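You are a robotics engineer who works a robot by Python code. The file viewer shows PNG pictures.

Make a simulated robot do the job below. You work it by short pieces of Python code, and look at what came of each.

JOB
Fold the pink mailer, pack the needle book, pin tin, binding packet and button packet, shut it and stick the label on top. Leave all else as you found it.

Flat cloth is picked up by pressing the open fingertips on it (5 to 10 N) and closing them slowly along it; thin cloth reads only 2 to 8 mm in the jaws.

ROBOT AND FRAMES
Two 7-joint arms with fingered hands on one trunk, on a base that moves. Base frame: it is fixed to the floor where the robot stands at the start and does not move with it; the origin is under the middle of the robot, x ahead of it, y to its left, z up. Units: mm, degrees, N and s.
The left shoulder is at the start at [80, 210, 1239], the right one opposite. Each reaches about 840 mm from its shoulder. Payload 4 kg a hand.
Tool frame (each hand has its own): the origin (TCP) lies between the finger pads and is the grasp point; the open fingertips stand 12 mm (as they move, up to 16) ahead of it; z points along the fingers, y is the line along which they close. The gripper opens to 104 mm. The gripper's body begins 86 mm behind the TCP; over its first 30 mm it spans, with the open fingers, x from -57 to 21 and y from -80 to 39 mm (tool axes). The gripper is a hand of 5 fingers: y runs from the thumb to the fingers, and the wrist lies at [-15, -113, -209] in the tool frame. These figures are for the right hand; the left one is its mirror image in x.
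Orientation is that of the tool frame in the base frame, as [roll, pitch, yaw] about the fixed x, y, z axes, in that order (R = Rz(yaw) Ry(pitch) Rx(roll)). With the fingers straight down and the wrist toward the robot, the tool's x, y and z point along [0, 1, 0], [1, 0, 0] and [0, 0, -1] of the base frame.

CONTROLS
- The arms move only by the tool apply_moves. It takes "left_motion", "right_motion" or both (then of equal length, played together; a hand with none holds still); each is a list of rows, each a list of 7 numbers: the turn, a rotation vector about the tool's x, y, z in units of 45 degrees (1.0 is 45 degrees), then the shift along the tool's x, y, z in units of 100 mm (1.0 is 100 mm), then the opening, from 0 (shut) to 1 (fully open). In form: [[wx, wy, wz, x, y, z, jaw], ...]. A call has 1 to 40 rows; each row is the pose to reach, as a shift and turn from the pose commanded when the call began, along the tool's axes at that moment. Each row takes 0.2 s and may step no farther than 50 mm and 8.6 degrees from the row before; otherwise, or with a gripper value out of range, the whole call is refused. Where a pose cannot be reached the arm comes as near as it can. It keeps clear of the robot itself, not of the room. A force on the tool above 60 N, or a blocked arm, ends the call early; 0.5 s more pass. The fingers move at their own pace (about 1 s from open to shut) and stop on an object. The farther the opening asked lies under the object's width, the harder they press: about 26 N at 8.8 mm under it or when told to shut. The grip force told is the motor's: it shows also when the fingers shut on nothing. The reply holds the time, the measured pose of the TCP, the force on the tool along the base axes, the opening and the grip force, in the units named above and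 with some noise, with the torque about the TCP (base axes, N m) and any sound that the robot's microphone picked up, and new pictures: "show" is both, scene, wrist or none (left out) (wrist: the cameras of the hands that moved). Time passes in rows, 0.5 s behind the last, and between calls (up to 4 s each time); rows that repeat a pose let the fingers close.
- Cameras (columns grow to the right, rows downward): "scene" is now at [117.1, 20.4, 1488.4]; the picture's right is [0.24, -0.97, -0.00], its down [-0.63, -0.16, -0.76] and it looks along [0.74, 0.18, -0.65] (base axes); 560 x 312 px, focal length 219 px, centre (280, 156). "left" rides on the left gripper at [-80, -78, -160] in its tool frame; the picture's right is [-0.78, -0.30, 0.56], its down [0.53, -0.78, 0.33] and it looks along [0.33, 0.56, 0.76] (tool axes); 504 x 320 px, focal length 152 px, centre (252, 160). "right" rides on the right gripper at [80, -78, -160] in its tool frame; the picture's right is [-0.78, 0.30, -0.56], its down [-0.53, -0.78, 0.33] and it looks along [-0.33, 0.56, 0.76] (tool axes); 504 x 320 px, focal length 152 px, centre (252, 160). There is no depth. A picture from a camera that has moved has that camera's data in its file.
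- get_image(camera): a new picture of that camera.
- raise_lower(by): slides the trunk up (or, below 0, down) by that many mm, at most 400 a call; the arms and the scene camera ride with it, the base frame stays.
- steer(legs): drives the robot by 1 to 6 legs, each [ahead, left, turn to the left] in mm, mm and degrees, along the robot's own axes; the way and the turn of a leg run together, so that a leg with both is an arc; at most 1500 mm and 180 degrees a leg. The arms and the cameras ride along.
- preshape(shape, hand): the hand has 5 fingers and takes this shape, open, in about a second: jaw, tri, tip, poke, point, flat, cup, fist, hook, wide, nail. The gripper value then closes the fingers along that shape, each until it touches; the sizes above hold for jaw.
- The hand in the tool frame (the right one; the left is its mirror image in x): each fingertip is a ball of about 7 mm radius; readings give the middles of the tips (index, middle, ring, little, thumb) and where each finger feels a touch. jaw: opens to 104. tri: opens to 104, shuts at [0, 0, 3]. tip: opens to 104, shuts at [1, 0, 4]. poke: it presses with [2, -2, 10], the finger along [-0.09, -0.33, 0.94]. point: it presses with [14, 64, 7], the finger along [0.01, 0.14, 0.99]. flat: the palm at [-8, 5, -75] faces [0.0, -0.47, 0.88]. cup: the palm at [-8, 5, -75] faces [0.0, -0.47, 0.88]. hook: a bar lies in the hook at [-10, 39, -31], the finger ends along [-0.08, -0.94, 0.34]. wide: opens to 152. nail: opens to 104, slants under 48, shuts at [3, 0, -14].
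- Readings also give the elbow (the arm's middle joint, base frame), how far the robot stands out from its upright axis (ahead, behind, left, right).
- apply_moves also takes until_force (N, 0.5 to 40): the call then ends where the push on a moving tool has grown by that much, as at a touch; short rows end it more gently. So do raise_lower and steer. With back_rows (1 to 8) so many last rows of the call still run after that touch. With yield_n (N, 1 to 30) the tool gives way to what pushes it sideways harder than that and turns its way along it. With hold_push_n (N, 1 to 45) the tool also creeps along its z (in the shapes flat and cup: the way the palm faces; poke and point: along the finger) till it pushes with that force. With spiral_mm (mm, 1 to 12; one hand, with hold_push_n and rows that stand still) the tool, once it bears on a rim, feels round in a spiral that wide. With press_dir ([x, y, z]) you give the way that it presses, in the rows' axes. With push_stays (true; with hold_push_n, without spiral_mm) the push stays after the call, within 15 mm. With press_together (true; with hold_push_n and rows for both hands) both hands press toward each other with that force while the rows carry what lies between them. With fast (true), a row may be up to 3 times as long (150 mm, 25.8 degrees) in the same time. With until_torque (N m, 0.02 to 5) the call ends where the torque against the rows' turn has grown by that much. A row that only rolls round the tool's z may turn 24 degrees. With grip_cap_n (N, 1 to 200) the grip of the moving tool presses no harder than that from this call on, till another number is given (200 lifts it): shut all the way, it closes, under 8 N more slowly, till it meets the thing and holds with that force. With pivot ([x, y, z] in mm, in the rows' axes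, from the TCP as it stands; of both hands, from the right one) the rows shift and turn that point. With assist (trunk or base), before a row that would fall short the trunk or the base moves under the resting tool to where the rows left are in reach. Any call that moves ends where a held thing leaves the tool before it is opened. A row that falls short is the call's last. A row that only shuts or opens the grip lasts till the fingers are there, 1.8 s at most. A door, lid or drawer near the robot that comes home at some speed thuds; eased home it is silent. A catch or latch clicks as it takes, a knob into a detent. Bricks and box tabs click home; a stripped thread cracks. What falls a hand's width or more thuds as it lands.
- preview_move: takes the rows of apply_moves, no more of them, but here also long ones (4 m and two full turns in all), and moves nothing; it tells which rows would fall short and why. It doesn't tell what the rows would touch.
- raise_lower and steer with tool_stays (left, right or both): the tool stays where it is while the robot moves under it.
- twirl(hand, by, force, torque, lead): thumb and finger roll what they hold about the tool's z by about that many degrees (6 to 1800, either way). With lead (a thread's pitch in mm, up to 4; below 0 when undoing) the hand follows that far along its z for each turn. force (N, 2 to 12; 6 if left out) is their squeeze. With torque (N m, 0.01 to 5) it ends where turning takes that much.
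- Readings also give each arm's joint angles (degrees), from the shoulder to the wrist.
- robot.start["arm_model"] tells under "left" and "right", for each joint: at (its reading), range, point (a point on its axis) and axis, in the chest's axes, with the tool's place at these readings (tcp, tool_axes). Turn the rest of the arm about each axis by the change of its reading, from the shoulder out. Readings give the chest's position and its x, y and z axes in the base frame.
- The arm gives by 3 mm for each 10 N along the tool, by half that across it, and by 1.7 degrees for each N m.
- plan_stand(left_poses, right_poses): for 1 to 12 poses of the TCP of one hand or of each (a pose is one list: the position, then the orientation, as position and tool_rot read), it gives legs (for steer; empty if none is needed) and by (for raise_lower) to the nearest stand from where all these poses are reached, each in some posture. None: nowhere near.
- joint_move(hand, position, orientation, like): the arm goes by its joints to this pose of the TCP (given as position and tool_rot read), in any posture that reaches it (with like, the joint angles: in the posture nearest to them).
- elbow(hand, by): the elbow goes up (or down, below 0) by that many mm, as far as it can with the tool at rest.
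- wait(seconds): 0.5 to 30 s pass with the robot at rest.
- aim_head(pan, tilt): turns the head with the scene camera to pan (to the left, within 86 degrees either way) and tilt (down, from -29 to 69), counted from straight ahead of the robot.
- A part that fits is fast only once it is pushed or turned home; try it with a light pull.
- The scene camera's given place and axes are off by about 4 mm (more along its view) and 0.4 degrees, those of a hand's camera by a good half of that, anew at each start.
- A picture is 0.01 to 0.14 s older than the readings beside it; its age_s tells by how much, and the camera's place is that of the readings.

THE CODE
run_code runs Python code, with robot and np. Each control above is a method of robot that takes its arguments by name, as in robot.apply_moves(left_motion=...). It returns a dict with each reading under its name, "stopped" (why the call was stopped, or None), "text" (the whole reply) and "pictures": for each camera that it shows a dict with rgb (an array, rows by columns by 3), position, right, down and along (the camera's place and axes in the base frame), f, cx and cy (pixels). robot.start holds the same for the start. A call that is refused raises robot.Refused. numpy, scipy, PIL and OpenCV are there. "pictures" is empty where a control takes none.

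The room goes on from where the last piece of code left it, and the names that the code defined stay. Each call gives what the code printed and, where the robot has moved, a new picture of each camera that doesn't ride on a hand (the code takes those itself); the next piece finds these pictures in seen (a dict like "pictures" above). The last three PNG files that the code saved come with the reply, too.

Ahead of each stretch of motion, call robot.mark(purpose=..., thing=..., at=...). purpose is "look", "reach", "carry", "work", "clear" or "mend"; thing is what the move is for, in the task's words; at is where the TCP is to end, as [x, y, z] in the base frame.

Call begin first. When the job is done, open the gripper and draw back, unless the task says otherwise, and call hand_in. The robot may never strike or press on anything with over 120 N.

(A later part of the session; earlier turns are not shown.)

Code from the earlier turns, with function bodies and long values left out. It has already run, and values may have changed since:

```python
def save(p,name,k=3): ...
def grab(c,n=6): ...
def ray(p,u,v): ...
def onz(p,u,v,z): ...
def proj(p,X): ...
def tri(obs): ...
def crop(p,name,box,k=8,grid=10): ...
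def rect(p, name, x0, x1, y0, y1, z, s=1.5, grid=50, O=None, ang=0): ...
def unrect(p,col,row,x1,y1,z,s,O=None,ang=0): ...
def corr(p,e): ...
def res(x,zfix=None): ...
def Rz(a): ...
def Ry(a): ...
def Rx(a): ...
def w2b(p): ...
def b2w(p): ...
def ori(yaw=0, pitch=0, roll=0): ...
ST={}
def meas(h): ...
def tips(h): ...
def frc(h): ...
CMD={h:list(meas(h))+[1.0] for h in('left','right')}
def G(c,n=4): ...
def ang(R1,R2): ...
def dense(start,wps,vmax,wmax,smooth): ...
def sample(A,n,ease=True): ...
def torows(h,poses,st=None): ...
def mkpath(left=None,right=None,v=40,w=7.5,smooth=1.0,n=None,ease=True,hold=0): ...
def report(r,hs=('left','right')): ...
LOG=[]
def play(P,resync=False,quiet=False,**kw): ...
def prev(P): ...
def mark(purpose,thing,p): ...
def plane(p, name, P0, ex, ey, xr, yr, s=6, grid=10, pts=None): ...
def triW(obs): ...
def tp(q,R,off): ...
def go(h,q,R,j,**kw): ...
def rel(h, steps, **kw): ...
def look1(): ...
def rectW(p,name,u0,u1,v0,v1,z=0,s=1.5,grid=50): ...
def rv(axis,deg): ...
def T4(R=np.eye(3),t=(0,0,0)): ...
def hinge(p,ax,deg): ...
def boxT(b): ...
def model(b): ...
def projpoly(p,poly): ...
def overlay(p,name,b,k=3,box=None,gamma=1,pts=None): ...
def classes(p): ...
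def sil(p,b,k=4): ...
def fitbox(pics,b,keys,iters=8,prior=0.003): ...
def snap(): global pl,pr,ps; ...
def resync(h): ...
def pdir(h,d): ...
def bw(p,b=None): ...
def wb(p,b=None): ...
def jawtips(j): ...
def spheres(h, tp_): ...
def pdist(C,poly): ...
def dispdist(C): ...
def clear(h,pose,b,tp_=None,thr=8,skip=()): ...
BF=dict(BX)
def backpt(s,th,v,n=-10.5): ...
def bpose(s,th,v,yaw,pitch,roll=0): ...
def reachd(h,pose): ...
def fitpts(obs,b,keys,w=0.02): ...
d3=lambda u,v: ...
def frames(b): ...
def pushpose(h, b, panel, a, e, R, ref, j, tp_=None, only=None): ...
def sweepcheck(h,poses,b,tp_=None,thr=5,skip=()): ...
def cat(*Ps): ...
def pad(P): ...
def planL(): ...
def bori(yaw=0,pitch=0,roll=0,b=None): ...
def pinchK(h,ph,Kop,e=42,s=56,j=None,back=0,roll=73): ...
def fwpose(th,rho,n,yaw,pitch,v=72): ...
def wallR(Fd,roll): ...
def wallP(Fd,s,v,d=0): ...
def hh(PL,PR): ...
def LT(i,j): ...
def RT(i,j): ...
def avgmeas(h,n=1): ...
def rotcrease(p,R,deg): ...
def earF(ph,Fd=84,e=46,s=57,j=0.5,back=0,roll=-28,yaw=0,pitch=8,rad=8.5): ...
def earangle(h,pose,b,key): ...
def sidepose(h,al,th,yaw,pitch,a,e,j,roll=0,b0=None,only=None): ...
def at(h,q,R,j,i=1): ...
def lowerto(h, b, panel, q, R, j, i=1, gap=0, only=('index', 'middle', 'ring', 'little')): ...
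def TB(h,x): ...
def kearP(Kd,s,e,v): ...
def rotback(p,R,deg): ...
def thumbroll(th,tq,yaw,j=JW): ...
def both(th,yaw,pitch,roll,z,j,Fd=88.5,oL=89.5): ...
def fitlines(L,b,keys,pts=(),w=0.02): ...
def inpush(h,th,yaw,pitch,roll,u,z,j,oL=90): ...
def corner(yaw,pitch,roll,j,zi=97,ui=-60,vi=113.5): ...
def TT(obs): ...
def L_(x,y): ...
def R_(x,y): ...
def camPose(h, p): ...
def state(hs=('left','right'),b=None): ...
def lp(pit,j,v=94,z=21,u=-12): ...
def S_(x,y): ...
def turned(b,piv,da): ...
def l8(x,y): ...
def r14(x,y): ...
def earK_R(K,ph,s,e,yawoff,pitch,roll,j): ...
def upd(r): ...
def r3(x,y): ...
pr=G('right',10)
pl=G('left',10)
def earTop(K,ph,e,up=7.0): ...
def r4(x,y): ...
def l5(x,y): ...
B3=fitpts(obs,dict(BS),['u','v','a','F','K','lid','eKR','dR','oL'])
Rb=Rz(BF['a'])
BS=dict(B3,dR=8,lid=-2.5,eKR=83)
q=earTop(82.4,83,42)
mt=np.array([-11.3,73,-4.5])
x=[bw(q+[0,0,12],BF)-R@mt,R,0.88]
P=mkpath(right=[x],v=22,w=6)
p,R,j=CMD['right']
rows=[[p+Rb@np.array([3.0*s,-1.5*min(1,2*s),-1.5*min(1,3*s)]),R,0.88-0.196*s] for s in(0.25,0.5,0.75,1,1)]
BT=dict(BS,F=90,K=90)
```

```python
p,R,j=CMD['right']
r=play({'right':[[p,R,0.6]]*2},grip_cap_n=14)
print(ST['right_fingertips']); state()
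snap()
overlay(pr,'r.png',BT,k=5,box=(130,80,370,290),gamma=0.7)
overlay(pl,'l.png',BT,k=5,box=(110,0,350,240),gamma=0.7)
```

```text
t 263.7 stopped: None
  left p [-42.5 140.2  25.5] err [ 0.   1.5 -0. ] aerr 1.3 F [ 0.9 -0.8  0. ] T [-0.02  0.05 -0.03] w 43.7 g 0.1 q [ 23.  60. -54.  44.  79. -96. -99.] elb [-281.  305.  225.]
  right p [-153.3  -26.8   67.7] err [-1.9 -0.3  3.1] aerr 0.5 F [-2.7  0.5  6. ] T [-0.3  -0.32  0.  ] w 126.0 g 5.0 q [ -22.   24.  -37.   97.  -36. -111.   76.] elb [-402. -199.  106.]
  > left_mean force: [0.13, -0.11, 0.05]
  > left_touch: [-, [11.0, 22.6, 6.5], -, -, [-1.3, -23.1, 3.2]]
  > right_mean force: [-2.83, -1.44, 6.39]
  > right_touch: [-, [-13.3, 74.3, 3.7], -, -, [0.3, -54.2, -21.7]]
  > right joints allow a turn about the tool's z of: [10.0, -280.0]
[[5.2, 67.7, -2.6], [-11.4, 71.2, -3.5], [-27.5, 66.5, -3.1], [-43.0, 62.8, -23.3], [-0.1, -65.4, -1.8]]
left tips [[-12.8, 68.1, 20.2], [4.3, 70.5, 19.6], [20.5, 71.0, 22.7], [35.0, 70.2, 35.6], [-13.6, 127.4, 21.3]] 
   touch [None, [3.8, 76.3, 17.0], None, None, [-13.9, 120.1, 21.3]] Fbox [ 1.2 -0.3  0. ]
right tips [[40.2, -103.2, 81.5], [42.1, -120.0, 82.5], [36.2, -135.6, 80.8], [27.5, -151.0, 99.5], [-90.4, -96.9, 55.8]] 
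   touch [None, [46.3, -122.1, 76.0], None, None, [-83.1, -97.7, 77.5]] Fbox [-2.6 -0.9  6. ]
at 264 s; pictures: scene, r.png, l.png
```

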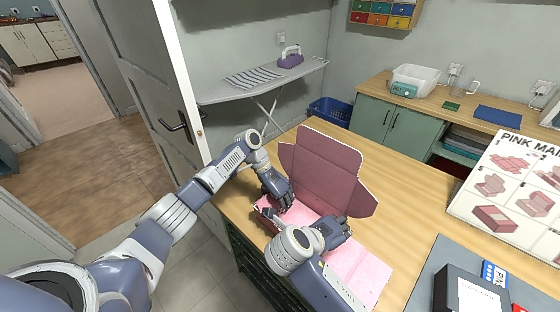

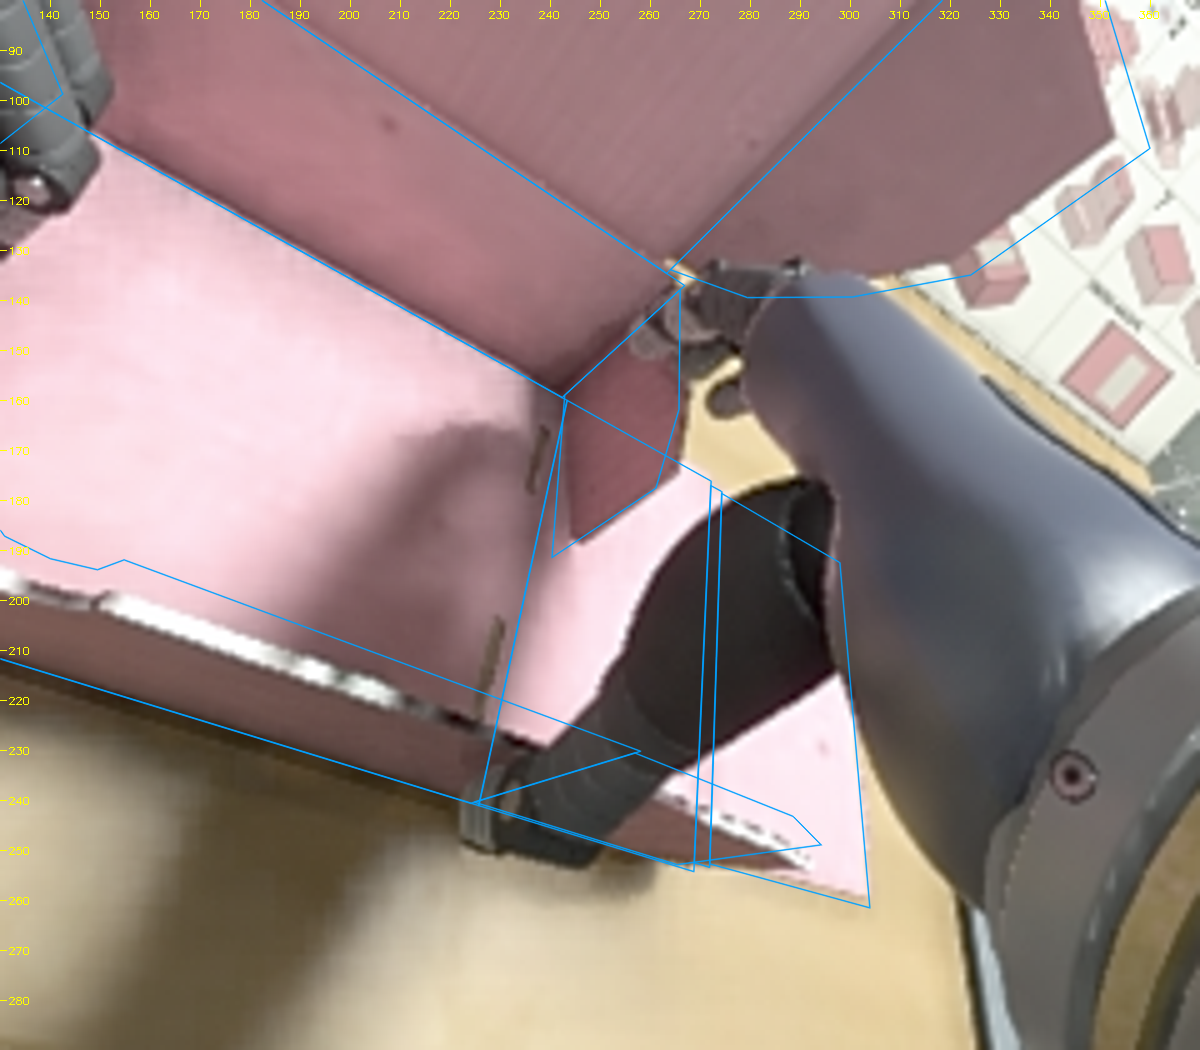

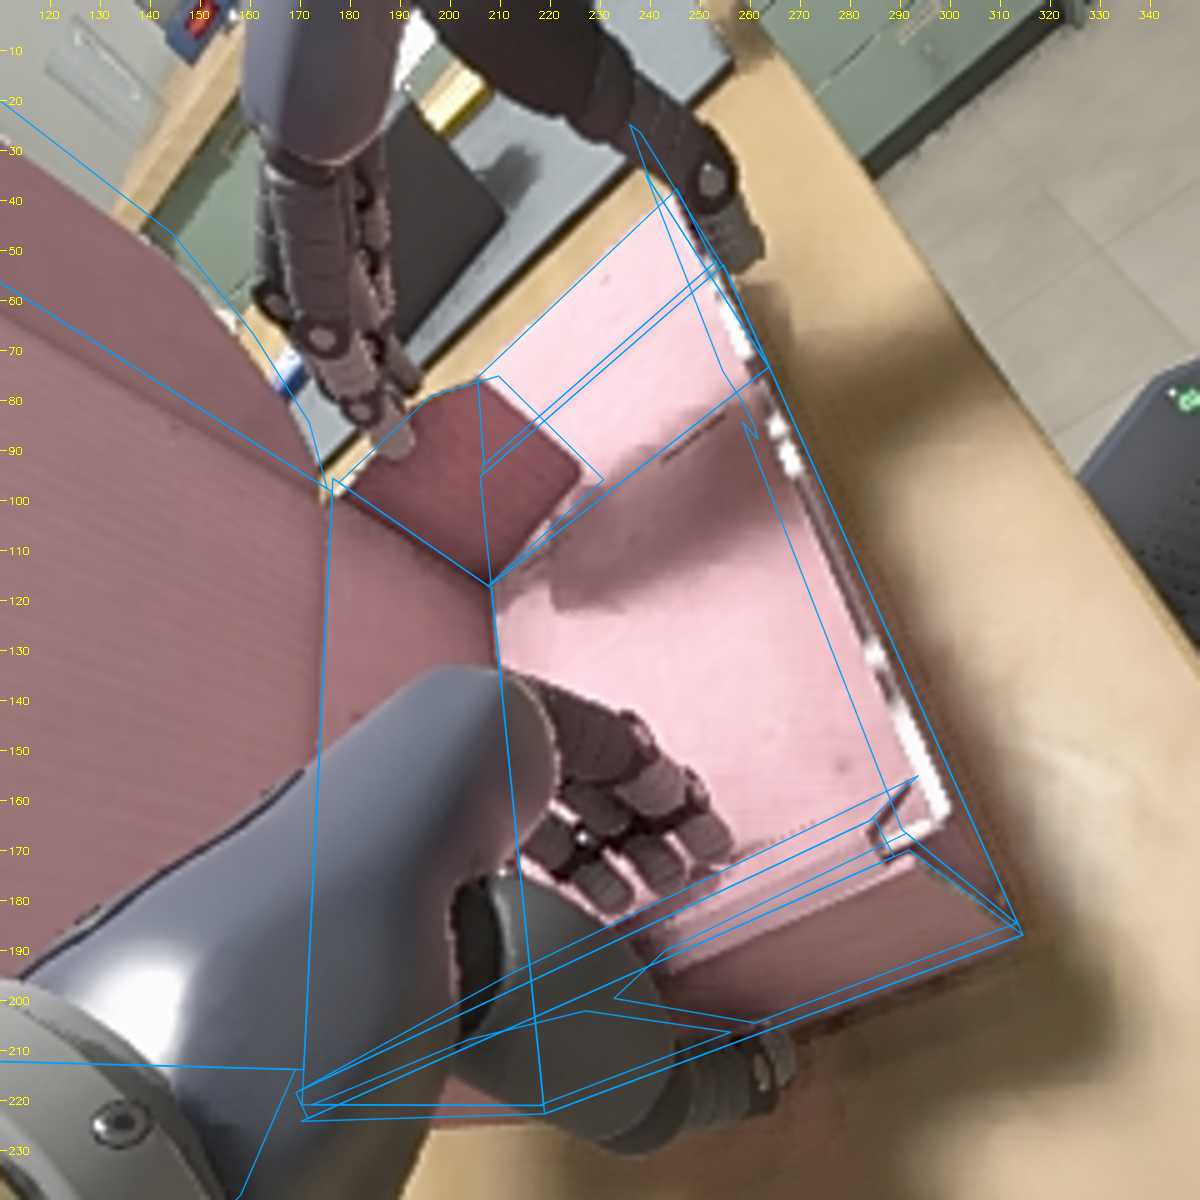

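```python
tpR=np.array(ST['right_fingertips']); p,R=meas('right'); mt=tpR[1]; q=wb(p+R@mt,BF)
N,C,rr=spheres('right',tpR); kt=[i for i,x in enumerate(N) if x.startswith('thumb')]
def Ffor(pp,RR):
    for Fd in np.arange(78,100,0.25):
        d=pdist(pp+C[kt]@RR.T,model(dict(BS,F=Fd))['front'])-1-rr[kt]
        cc=wb(pp+C[kt]@RR.T,BF)
        if d.min()>0 and Fd>80: return Fd,cc[d.argmin()].round(),cc[-1].round()
print(Ffor(p,R))
for du,dz,dp in[(0,0,5),(0,0,10),(-3,-2,10),(-4,-2,15),(-4,-2,20)]:
    R2=Rb@Ry(-dp)@Rb.T@R; p2=bw(q+[du,0,dz],BF)-R2@mt; print(du,dp,Ffor(p2,R2),clear('right',[p2,R2,0],dict(BS,F=89,K=89),tp_=tpR,thr=5))
```

```text
(np.float64(87.25), array([-91., -95.,  78.]), array([-90., -97.,  56.]))
0 5 (np.float64(88.75), array([-88., -97.,  44.]), array([-88., -97.,  44.])) {'thumb>front': 2, 'thumbtip>front': 0, 'middletip>eKR': 0}
0 10 (np.float64(95.0), array([-84., -97.,  33.]), array([-84., -97.,  33.])) {'thumb>front': 0, 'thumbtip>front': -3, 'middletip>eKR': 0}
-3 10 (np.float64(89.75), array([-87., -97.,  31.]), array([-87., -97.,  31.])) {'thumb>front': 3, 'thumbtip>front': 0, 'middletip>eKR': -2}
-4 15 None {'thumb>front': 2, 'thumbtip>front': -4, 'middletip>eKR': -2}
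-4 20 None {'thumbtip>bottom': 0, 'thumb>front': -2, 'thumbtip>front': -9, 'middletip>eKR': -2, 'thumbtip>table': 3}
at 264 s; pictures: none, as the robot has not moved
```

```python
p0,R0,j=CMD['right']; qc=p0+R0@mt
rows=[]
for s in(1/3,2/3,1):
    R2=Rb@Ry(-12*s)@Rb.T@R0; rows.append([qc+Rb@np.array([-4.5,0,-2.5])*s-R2@mt,R2,j])
mark('work','pink mailer',rows[-1][0])
r=play({'right':rows}); print(ST['right_fingertips']); state()
snap()
overlay(pr,'r.png',BT,k=5,box=(130,80,370,290),gamma=0.7)
overlay(pl,'l.png',BT,k=5,box=(110,0,350,240),gamma=0.7)
```

```text
t 264.8 stopped: None
  left p [-42.5 140.2  25.5] err [-0.1  1.5 -0. ] aerr 1.3 F [-0.3 -0.5 -0.5] T [-0.02  0.03 -0.03] w 44.5 g 0.1 q [ 23.  60. -54.  44.  79. -96. -99.] elb [-281.  305.  225.]
  right p [-153.  -28.   51.] err [-1.9 -1.4  2.7] aerr 0.5 F [-2.   1.2  6.7] T [-0.31 -0.37 -0.09] w 123.6 g 4.5 q [ -23.   19.  -42.   92.  -49. -106.   84.] elb [-423. -207.  100.]
  > left_touch: [-, [12.3, 23.0, 6.0], -, -, [-1.7, -22.9, 1.8]]
  > right_touch: [-, [-14.0, 74.8, 4.4], -, -, [4.5, -37.3, -46.7]]
  > right joints allow a turn about the tool's z of: [120.0, -300.0]
[[6.0, 67.0, -4.0], [-10.6, 71.1, -4.2], [-27.4, 64.6, -2.1], [-42.5, 61.9, -21.9], [-1.5, -63.1, -1.1]]
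left tips [[-12.9, 68.1, 20.2], [4.2, 70.5, 19.6], [20.4, 71.0, 22.7], [34.9, 70.2, 35.6], [-13.7, 127.5, 21.3]] 
   touch [None, [5.1, 76.1, 17.5], None, None, [-14.4, 119.9, 22.7]] Fbox [-0.  -0.6 -0.5]
right tips [[35.3, -103.6, 79.2], [37.6, -120.5, 80.2], [31.1, -136.6, 75.0], [19.7, -151.6, 91.5], [-83.7, -99.0, 26.2]] 
   touch [None, [44.1, -124.1, 73.5], None, None, [-77.2, -95.9, 78.5]] Fbox [-2.4  0.1  6.7]
at 265 s; pictures: scene, r.png, l.png
```

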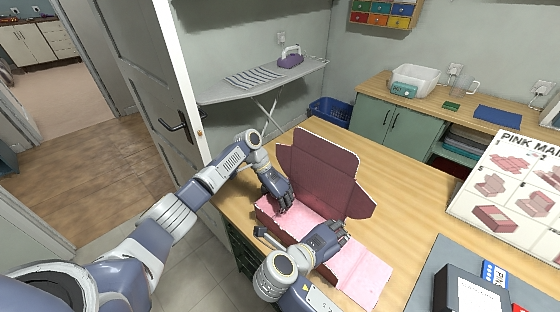

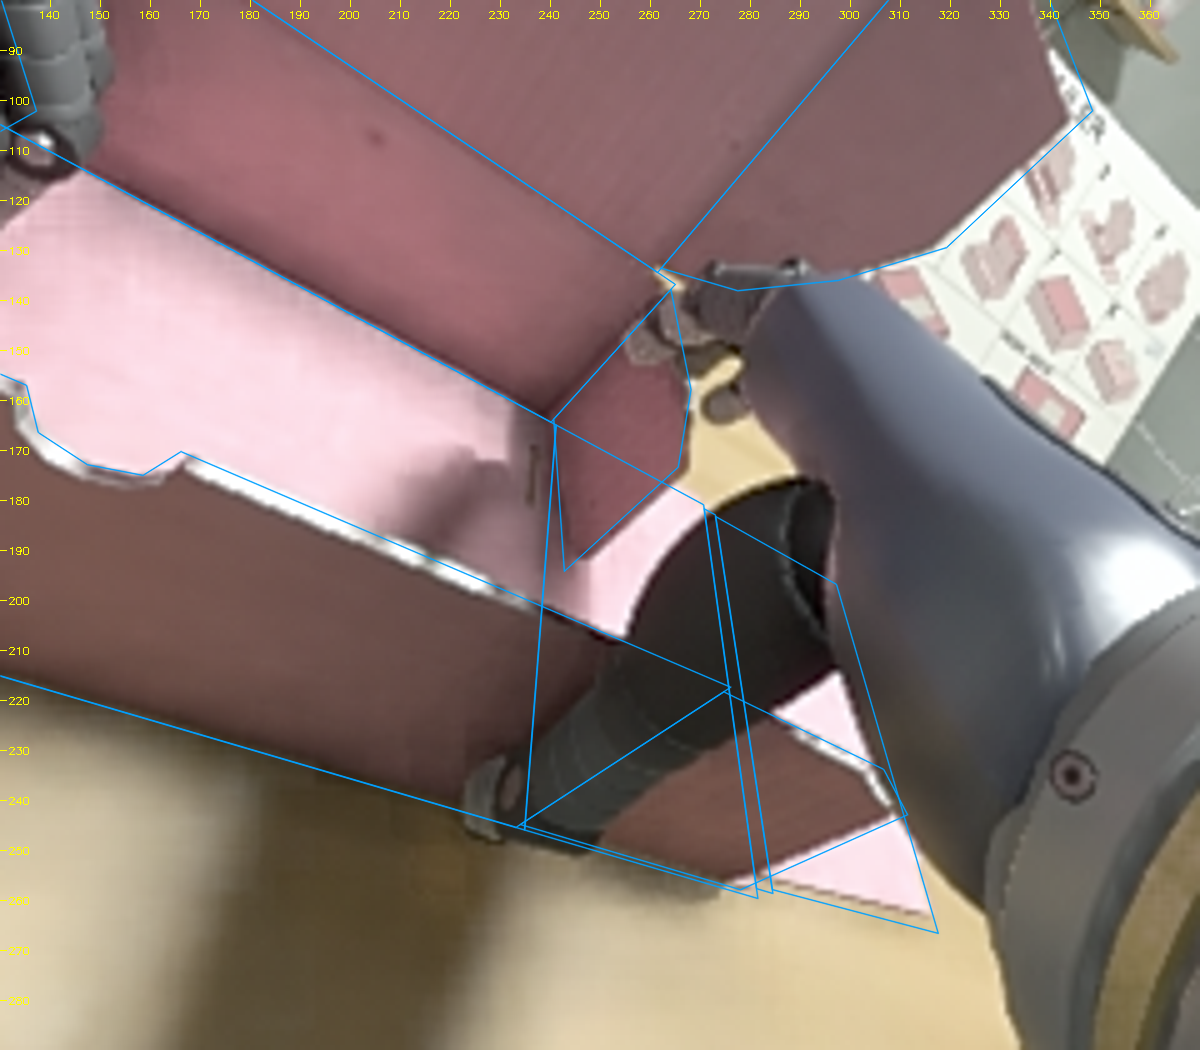

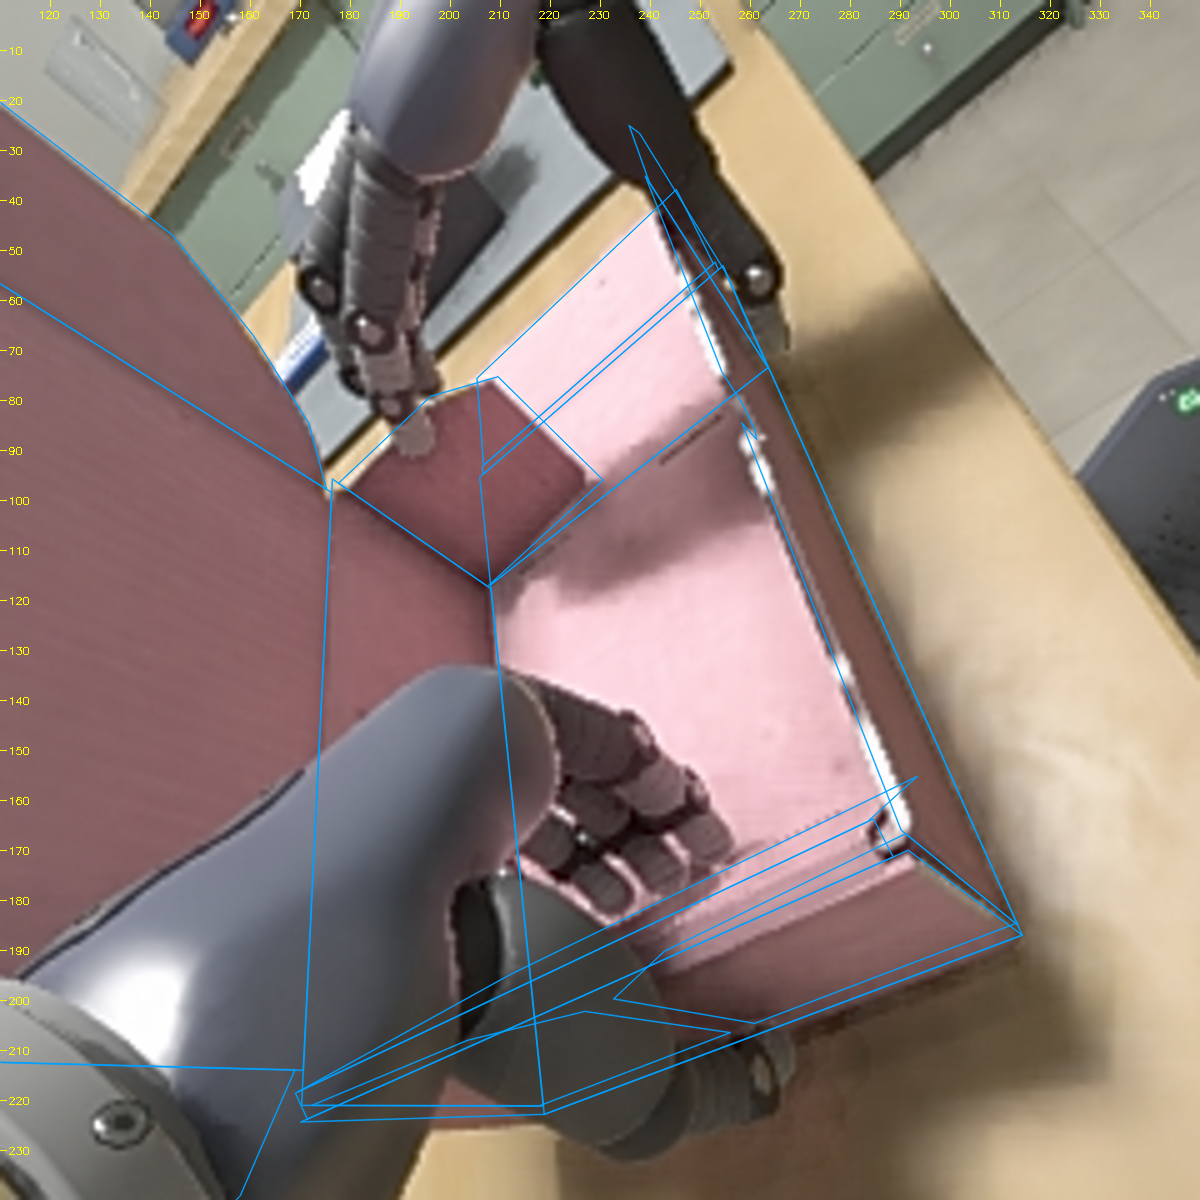

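```python
p,R=meas('left'); CMD['left']=[p,R,0.42]
x=[bw([-6,113,26],BF),bori(-90,0),0.0]
PL=mkpath(left=[x],n=6,ease=False)['left']; PL=[[a,b,max(0,0.3-0.1*i)] for i,(a,b,c) in enumerate(PL)]+[x]*3
mark('work','pink mailer',x[0])
r=play({'left':PL},grip_cap_n=200); state(); print(ST['left_fingertips'])
snap()
overlay(pl,'l.png',None,k=8,box=(170,90,330,240),gamma=0.7)
overlay(pr,'r.png',None,k=6,box=(0,0,200,200),gamma=0.7)
```

```text
t 267.1 stopped: None
  left p [-29.8 154.   28.1] err [1.7 1.9 0.6] aerr 0.1 F [ 0.9  1.7 -0.6] T [-0.02  0.03 -0.02] w 15.1 g 18.4 q [  19.   65.  -53.   32.   81. -100. -111.] elb [-260.  294.  247.]
  right p [-152.8  -27.5   50.5] err [-1.6 -1.   2.2] aerr 0.4 F [-1.1  0.3  5.8] T [-0.33 -0.28 -0.01] w 117.3 g 6.7 q [ -23.   19.  -43.   93.  -49. -106.   84.] elb [-425. -210.   99.]
  > left_mean force: [-1.3, 2.14, 0.02]
  > left_touch: [[-5.0, 6.5, 2.7], [11.6, 6.3, 3.0], -, -, [-1.1, -2.9, 1.4]]
  > right_mean force: [-1.1, -0.98, 6.76]
  > right_touch: [-, [-14.0, 75.7, 5.4], -, -, [-0.3, -51.2, 2.9]]
  > left joints allow a turn about the tool's z of: [30.0, -210.0]
left tips [[-11.4, 104.2, 23.1], [5.1, 103.9, 24.8], [21.2, 97.5, 26.8], [37.3, 102.9, 38.7], [-7.2, 123.7, 26.1]] 
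   touch [[-10.4, 109.0, 23.9], [6.2, 109.2, 23.6], None, None, [-6.5, 118.4, 25.2]] Fbox [-0.   2.  -0.6]
right tips [[33.8, -102.8, 73.5], [39.3, -119.6, 78.0], [29.1, -135.0, 72.2], [18.0, -151.5, 88.6], [-78.7, -97.9, 26.4]] 
   touch [None, [45.4, -123.3, 72.5], None, None, [-71.1, -98.6, 26.6]] Fbox [-1.1 -0.2  5.8]
[[-6.0, 11.3, 3.5], [10.5, 11.6, 1.8], [26.6, 18.0, -0.2], [42.7, 12.6, -12.2], [-1.8, -8.2, 0.5]]
at 267 s; pictures: scene, l.png, r.png
```

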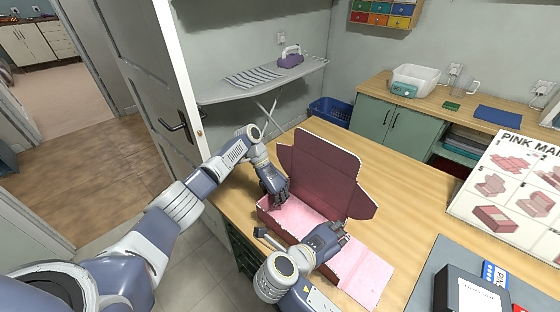

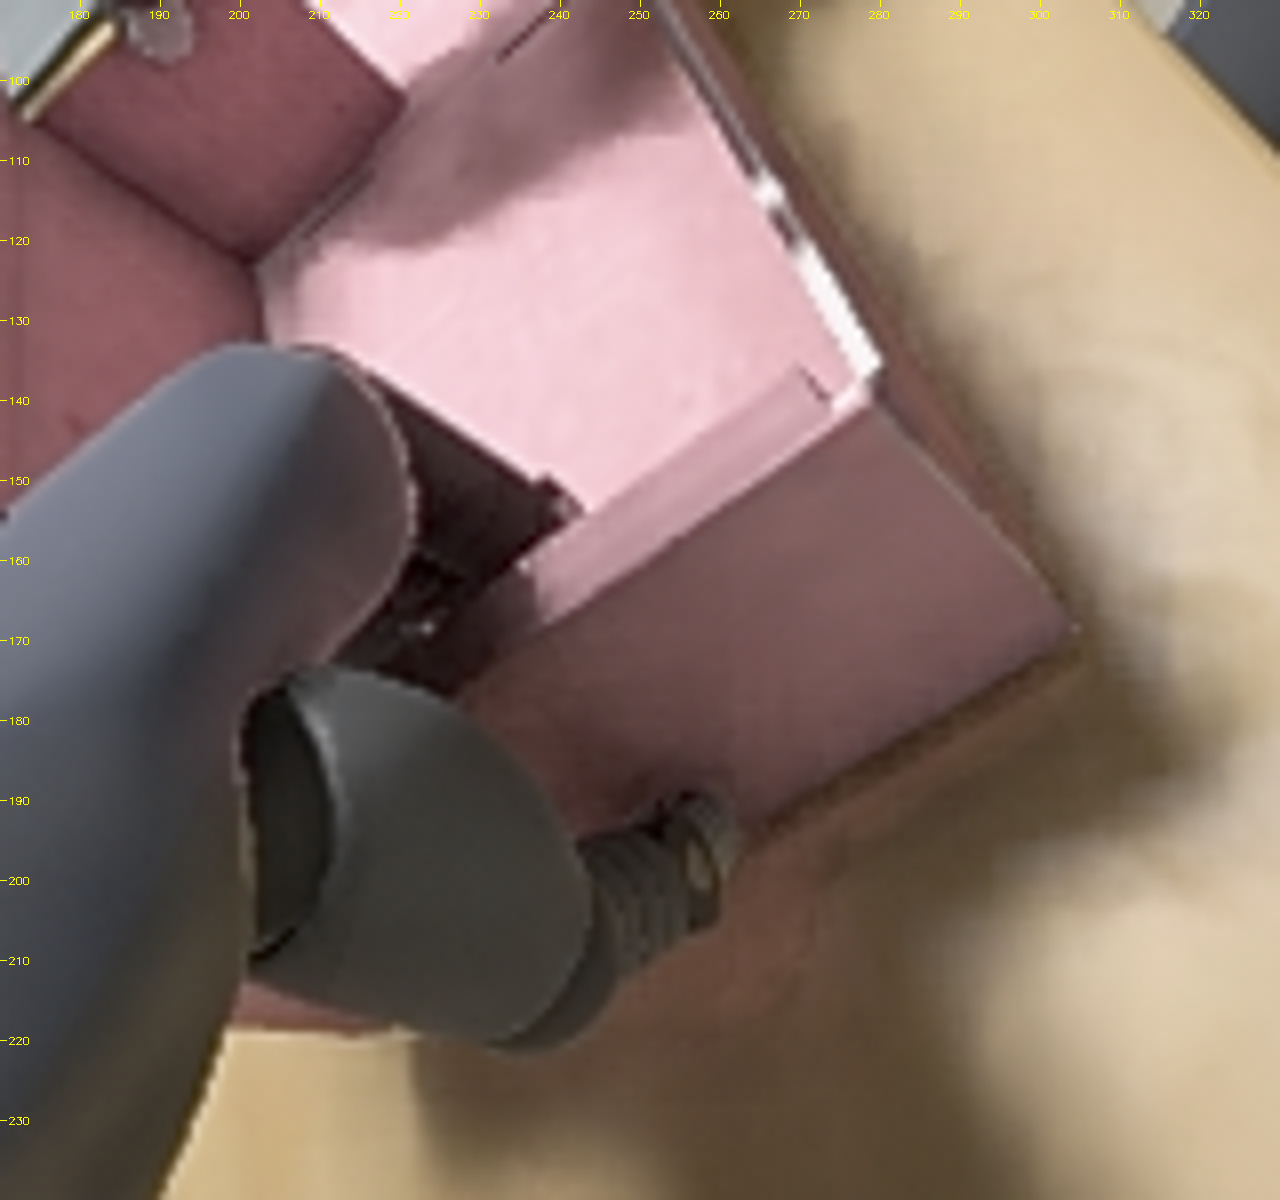

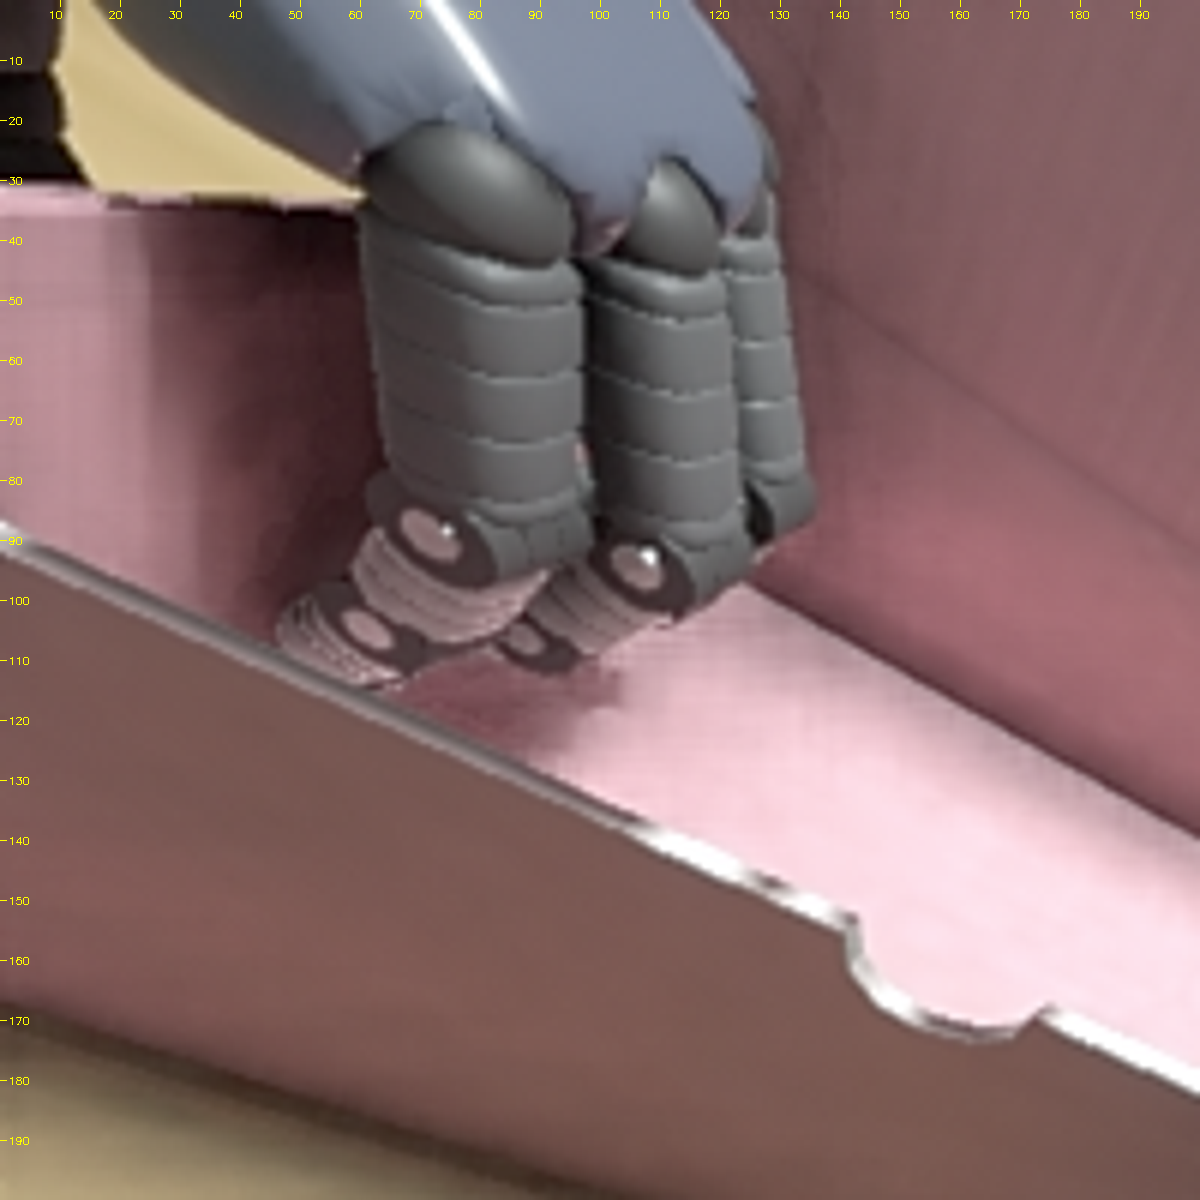

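```python
p,R,j=CMD['left']
mark('work','pink mailer',p+[0,0,-8])
r=play({'left':[[p+[0,0,-5],R,0],[p+[0,0,-10],R,0],[p+[0,0,-15],R,0],[p+[0,0,-20],R,0]]}); state(); print(ST['left_fingertips'])
snap()
overlay(pl,'l.png',None,k=8,box=(170,90,330,240),gamma=0.7)
overlay(pr,'r.png',None,k=6,box=(0,0,200,200),gamma=0.7)
```

```text
t 268.3 stopped: None
  left p [-30.3 152.5  21.8] err [ 1.3  0.4 14.3] aerr 0.5 F [-0.7  2.9 25.7] T [-0.06 -0.02 -0.1 ] w 10.1 g 25.7 q [  17.   65.  -53.   29.   81.  -99. -113.] elb [-258.  294.  246.]
  right p [-153.3  -26.5   50.4] err [-2.2  0.1  2.1] aerr 0.4 F [-1.6  0.6  6.2] T [-0.31 -0.31  0.02] w 117.3 g 6.5 q [ -22.   19.  -42.   92.  -49. -105.   84.] elb [-421. -210.   99.]
  > left_touch: [[-6.4, 5.1, 3.6], [10.1, 5.2, 2.0], -, [42.0, 5.2, -11.9], [-0.7, -4.2, 0.6]]
  > right_touch: [-, [-14.2, 75.3, 4.8], -, -, [0.9, -50.7, 3.0]]
  > left joints allow a turn about the tool's z of: [20.0, -260.0]
left tips [[-11.8, 104.7, 17.5], [6.3, 103.7, 18.5], [22.2, 101.7, 21.5], [37.0, 104.5, 32.2], [-6.9, 122.2, 19.7]] 
   touch [[-11.5, 108.9, 16.7], [5.0, 108.7, 18.4], None, [36.8, 108.6, 32.4], [-5.8, 118.2, 19.7]] Fbox [-2.   2.2 25.7]
right tips [[30.3, -103.2, 72.9], [38.4, -119.0, 77.7], [26.7, -135.3, 71.3], [15.9, -150.6, 86.7], [-78.6, -97.5, 26.6]] 
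   touch [None, [43.9, -122.9, 72.6], None, None, [-71.5, -96.7, 26.7]] Fbox [-1.7 -0.2  6.2]
[[-6.7, 9.3, 2.8], [11.4, 10.2, 1.9], [27.4, 12.1, -1.0], [42.2, 9.3, -11.6], [-1.8, -8.2, 0.5]]
at 268 s; pictures: scene, l.png, r.png
```

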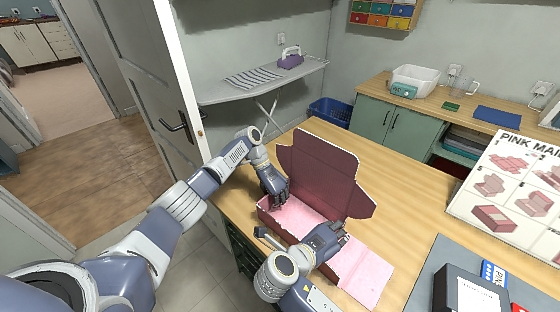

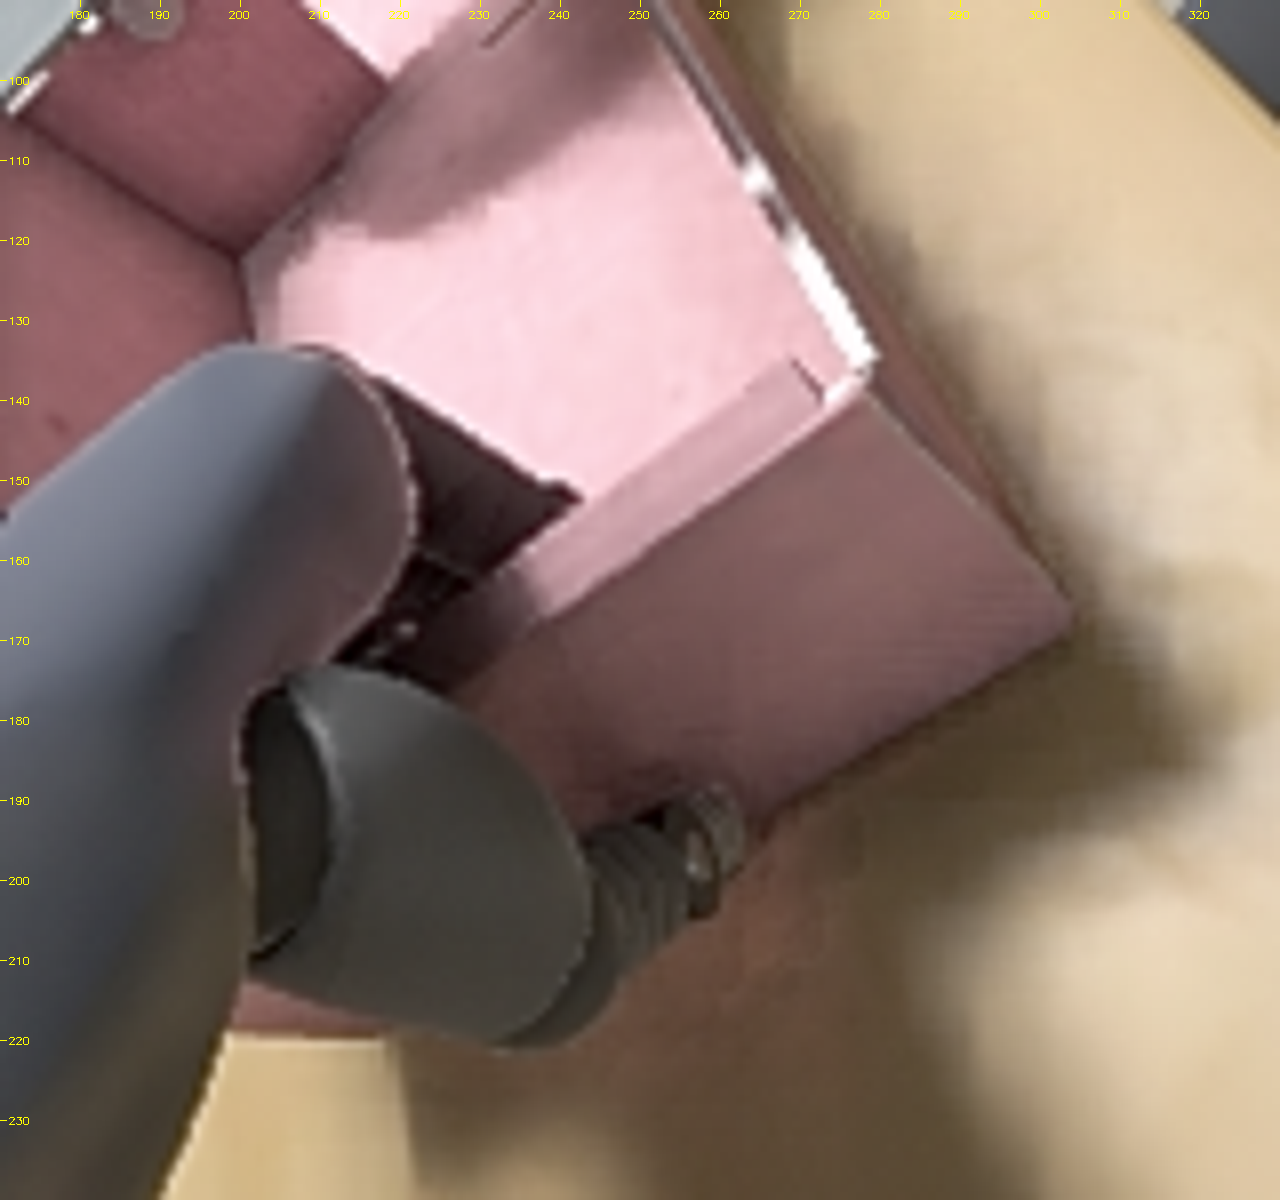

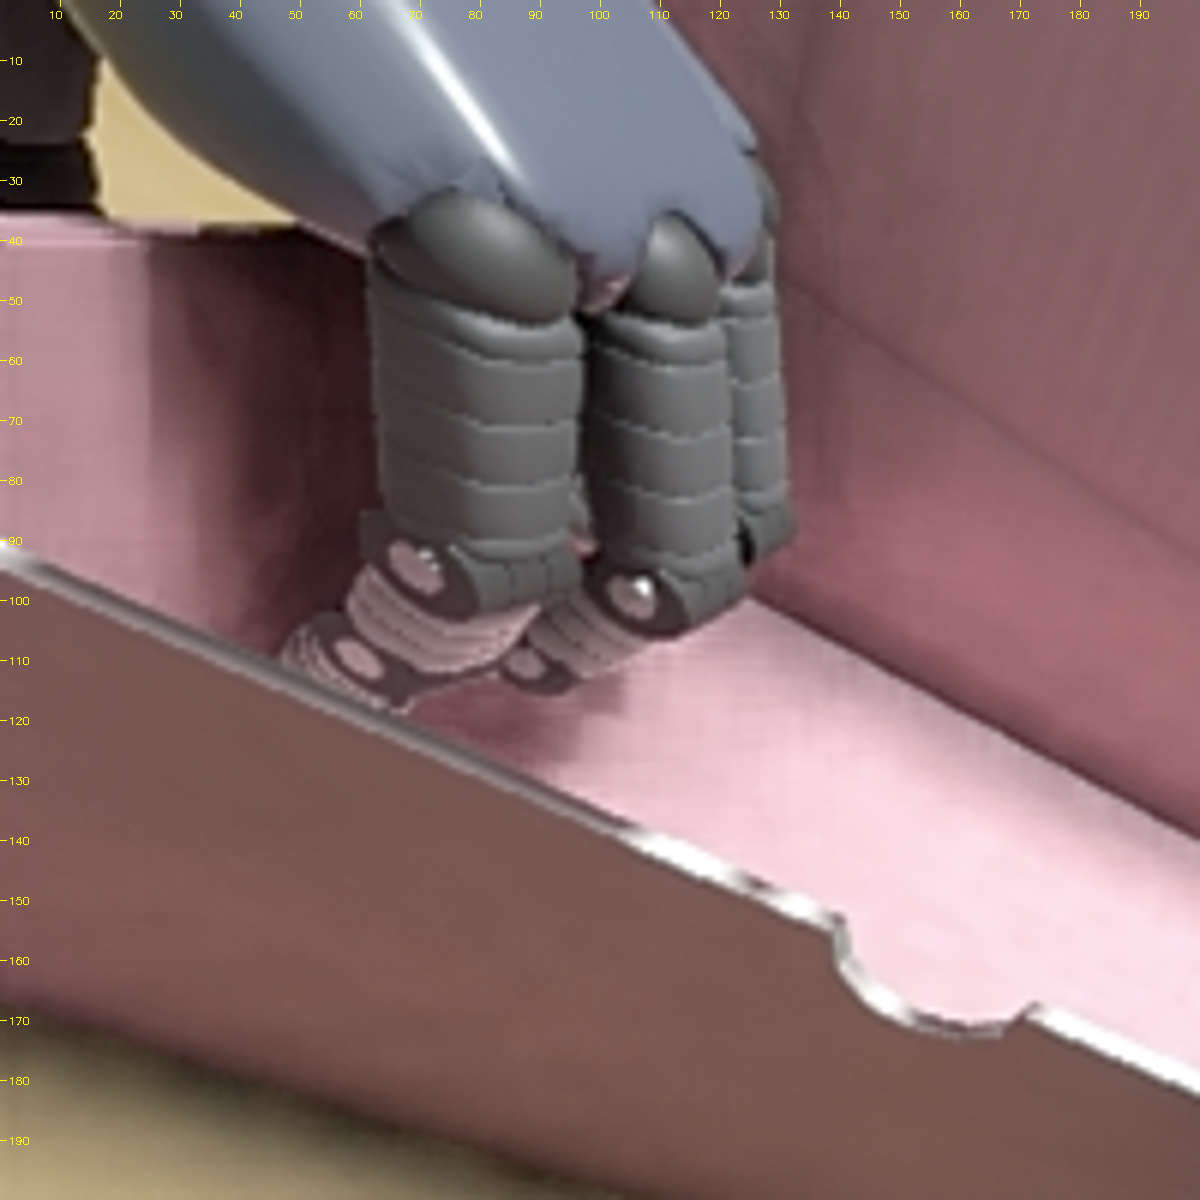

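```python
print(list(r.keys()))
print(LOG[-1]); 
ks=set()
for t in LOG:
    for l in t.split('\n'): ks.add(l.split(':')[0][:60])
print(ks)
pl=G('left',10)
overlay(pl,'l.png',None,k=24,box=(250,122,295,162),gamma=1)
```

```text
['stopped', 'text', 'time', 'left_position', 'left_tool_rot', 'left_force', 'left_torque', 'left_width', 'left_grasp_force', 'left_shape', 'left_fingertips', 'left_touch', 'left_joint angles', 'left_elbow', 'right_position', 'right_tool_rot', 'right_force', 'right_torque', 'right_width', 'right_grasp_force', 'right_shape', 'right_fingertips', 'right_touch', 'right_joint angles', 'right_elbow', "left joints allow a turn about the tool's z of", 'trunk travel left (down, up)', 'robot x, y, heading', 'stands out', 'chest position', 'chest axes', 'head pan, tilt', 'pictures']
time: 268.3
left_position: [641.6, 553.5, 871.8]
left_tool_rot: [179.7, -0.3, 13.6]
left_force: [-2.5, 1.6, 25.7]
left_torque: [-0.03, -0.05, -0.1]
left_width: 10.1
left_grasp_force: 25.7
left_shape: jaw
left_fingertips: [[-6.7, 9.3, 2.8], [11.4, 10.2, 1.9], [27.4, 12.1, -1.0], [42.2, 9.3, -11.6], [-1.8, -8.2, 0.5]]
left_touch: [[-6.4, 5.1, 3.6], [10.1, 5.2, 2.0], -, [42.0, 5.2, -11.9], [-0.7, -4.2, 0.6]]
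left_joint angles: [17.4, 64.7, -52.8, 29.3, 80.6, -98.8, -113.0]
left_elbow: [378.4, 502.9, 1096.0]
right_position: [672.9, 338.6, 900.4]
right_tool_rot: [157.4, -3.0, 99.6]
right_force: [-1.6, -0.6, 6.2]
right_torque: [-0.02, -0.44, 0.02]
right_width: 117.3
right_grasp_force: 6.5
right_shape: wide
right_fingertips: [[4.4, 61.2, -0.3], [-10.5, 71.9, -1.9], [-27.9, 60.1, -0.9], [-43.1, 57.5, -19.5], [-0.4, -57.2, 0.4]]
right_touch: [-, [-14.2, 75.3, 4.8], -, -, [0.9, -50.7, 3.0]]
right_joint angles: [-22.5, 18.6, -42.5, 92.3, -49.2, -105.4, 83.7]
right_elbow: [601.1, 22.2, 948.8]
left joints allow a turn about the tool's z of: [20.0, -260.0]
trunk travel left (down, up): [-611.0, 229.0]
robot x, y, heading: [348.8, 52.5, 43.0]
stands out: [670.0, 270.0, 377.0, 293.0]
chest position: [347.9, 50.5, 1235.8]
chest axes: [[0.731, 0.6823, 0.0009], [-0.6823, 0.731, -0.0007], [-0.0011, 0.0, 1.0]]
head pan, tilt: [14.0, 40.2]
{'left_joint angles', 'left_tool_rot', 'right_tool_rot', 'left_force', "left joints allow a turn about the tool's z of", 'stopped in row 7 (left hand)', 'stopped in row 1 (left hand)', 'right_shape', 'right_position', "right joints allow a turn about the tool's z of", 'head pan, tilt', 'stopped in row 5 (right hand)', 'trunk travel left (down, up)', 'left_shape', 'right_touch', 'left_width', 'right_force', 'left_still pressing with', 'right_elbow', 'stopped in row 10 (right hand)', 'stopped in row 5 (left hand)', 'right_width', 'left_fingertips', 'robot x, y, heading', 'time', 'right_torque', 'stopped in row 4 (right hand)', 'chest axes', 'right_joint angles', 'left_touch', 'stopped in row 4 (left hand)', 'right_grasp_force', 'stopped in row 3 (right hand)', 'right_still pressing with', 'left_torque', 'chest position', 'stands out', 'left_elbow', 'right_fingertips',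 'stopped in row 9 (right hand)', 'left_position', 'left_mean force', 'right_mean force', 'left_grasp_force'}
at 268 s; pictures: l.png
```

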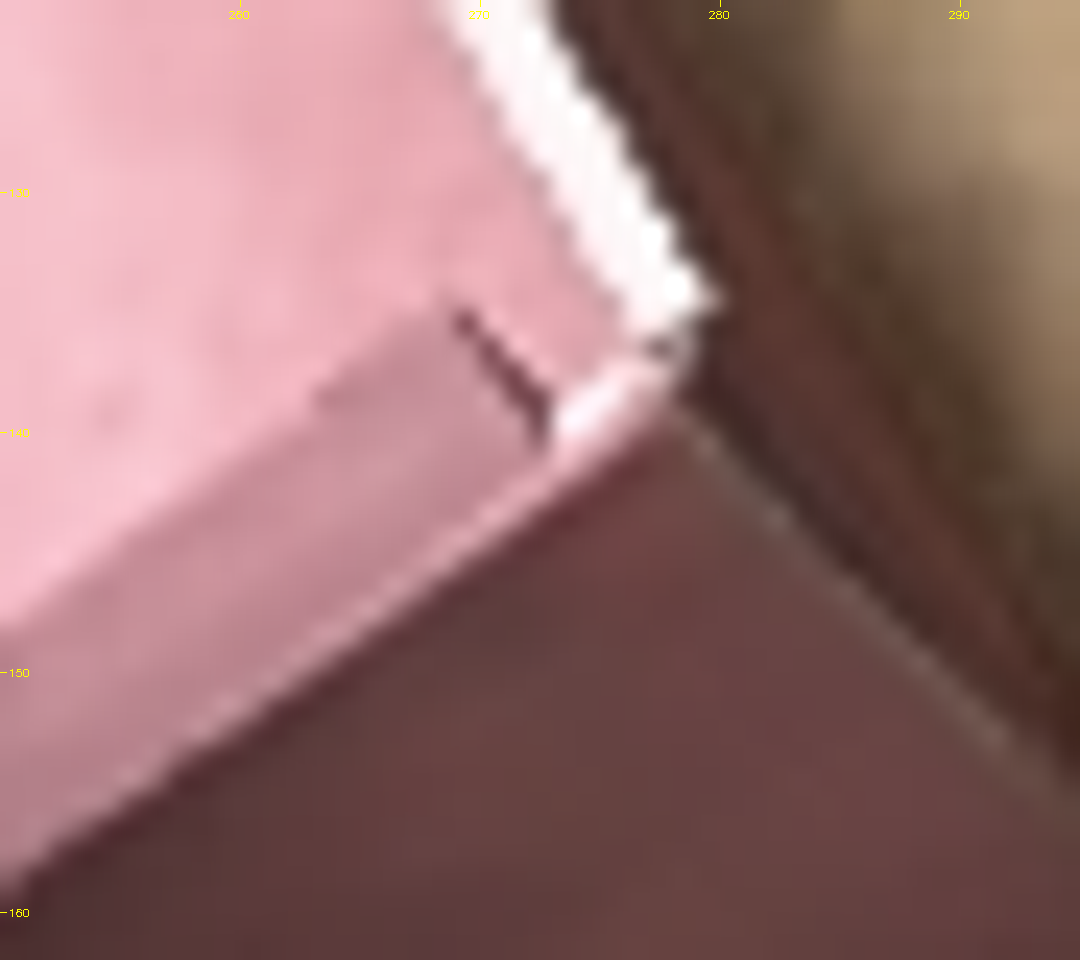

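```python
p,R,j=CMD['left']
rows=[[p+[0,0,-3.5*s],Rb@Rx(3.0*s)@Rb.T@R,0] for s in(1,2,3)]
print(TB('left',rows[-1]).round(1),TB('left',CMD['left']).round(1))
mark('work','pink mailer',meas('left')[0]+[0,0,-3])
r=play({'left':rows}); state(); print(ST['left_fingertips'])
snap()
overlay(pl,'l.png',None,k=8,box=(170,90,330,240),gamma=0.7)
overlay(pr,'r.png',None,k=6,box=(0,0,200,200),gamma=0.7)
```

```text
[[-12.  106.7  -9.5]
 [  5.  106.7  -9.5]
 [ 21.  105.1  -5.8]
 [ 36.  101.2   5.8]
 [ -6.  121.4  -6.2]] [[-12. 106.   2.]
 [  5. 106.   2.]
 [ 21. 105.   6.]
 [ 36. 103.  18.]
 [ -6. 121.   3.]]
t 269.4 stopped: None
  left p [-29.8 150.3  14.7] err [ 1.7 -1.8 17.7] aerr 0.6 F [-0.3  3.5 32.3] T [-0.06  0.15  0.02] w 10.0 g 26.1 q [  20.   62.  -56.   40.   75.  -95. -105.] elb [-270.  297.  235.]
  right p [-153.5  -26.8   50.5] err [-2.4 -0.3  2.2] aerr 0.4 F [0.4 0.3 5.9] T [-0.28 -0.22  0.01] w 117.3 g 6.4 q [ -22.   19.  -42.   92.  -49. -105.   84.] elb [-426. -207.   95.]
  > left_touch: [[-6.4, 5.1, 5.5], [11.3, 3.0, 1.2], -, -, [-1.1, -5.9, 1.1]]
  > right_touch: [-, [-13.8, 74.4, 5.0], -, -, [0.9, -50.4, 3.1]]
  > left joints allow a turn about the tool's z of: [40.0, -270.0]
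left tips [[-10.4, 104.6, 9.9], [8.2, 103.9, 11.0], [23.8, 100.3, 12.6], [38.2, 103.8, 25.8], [-4.8, 123.2, 12.7]] 
   touch [[-10.0, 108.0, 6.9], [7.7, 109.5, 11.7], None, None, [-4.8, 118.3, 13.0]] Fbox [-2.   2.9 32.3]
right tips [[30.3, -103.6, 73.0], [38.4, -119.5, 77.8], [26.7, -135.7, 71.4], [16.0, -151.0, 86.8], [-78.6, -97.9, 26.7]] 
   touch [None, [43.1, -122.8, 72.2], None, None, [-71.2, -97.2, 26.8]] Fbox [0.2 0.5 5.9]
[[-6.8, 8.0, 2.1], [11.8, 8.7, 1.0], [27.4, 12.1, -1.0], [41.9, 6.7, -13.4], [-1.1, -10.8, 2.1]]
at 269 s; pictures: scene, l.png, r.png
```

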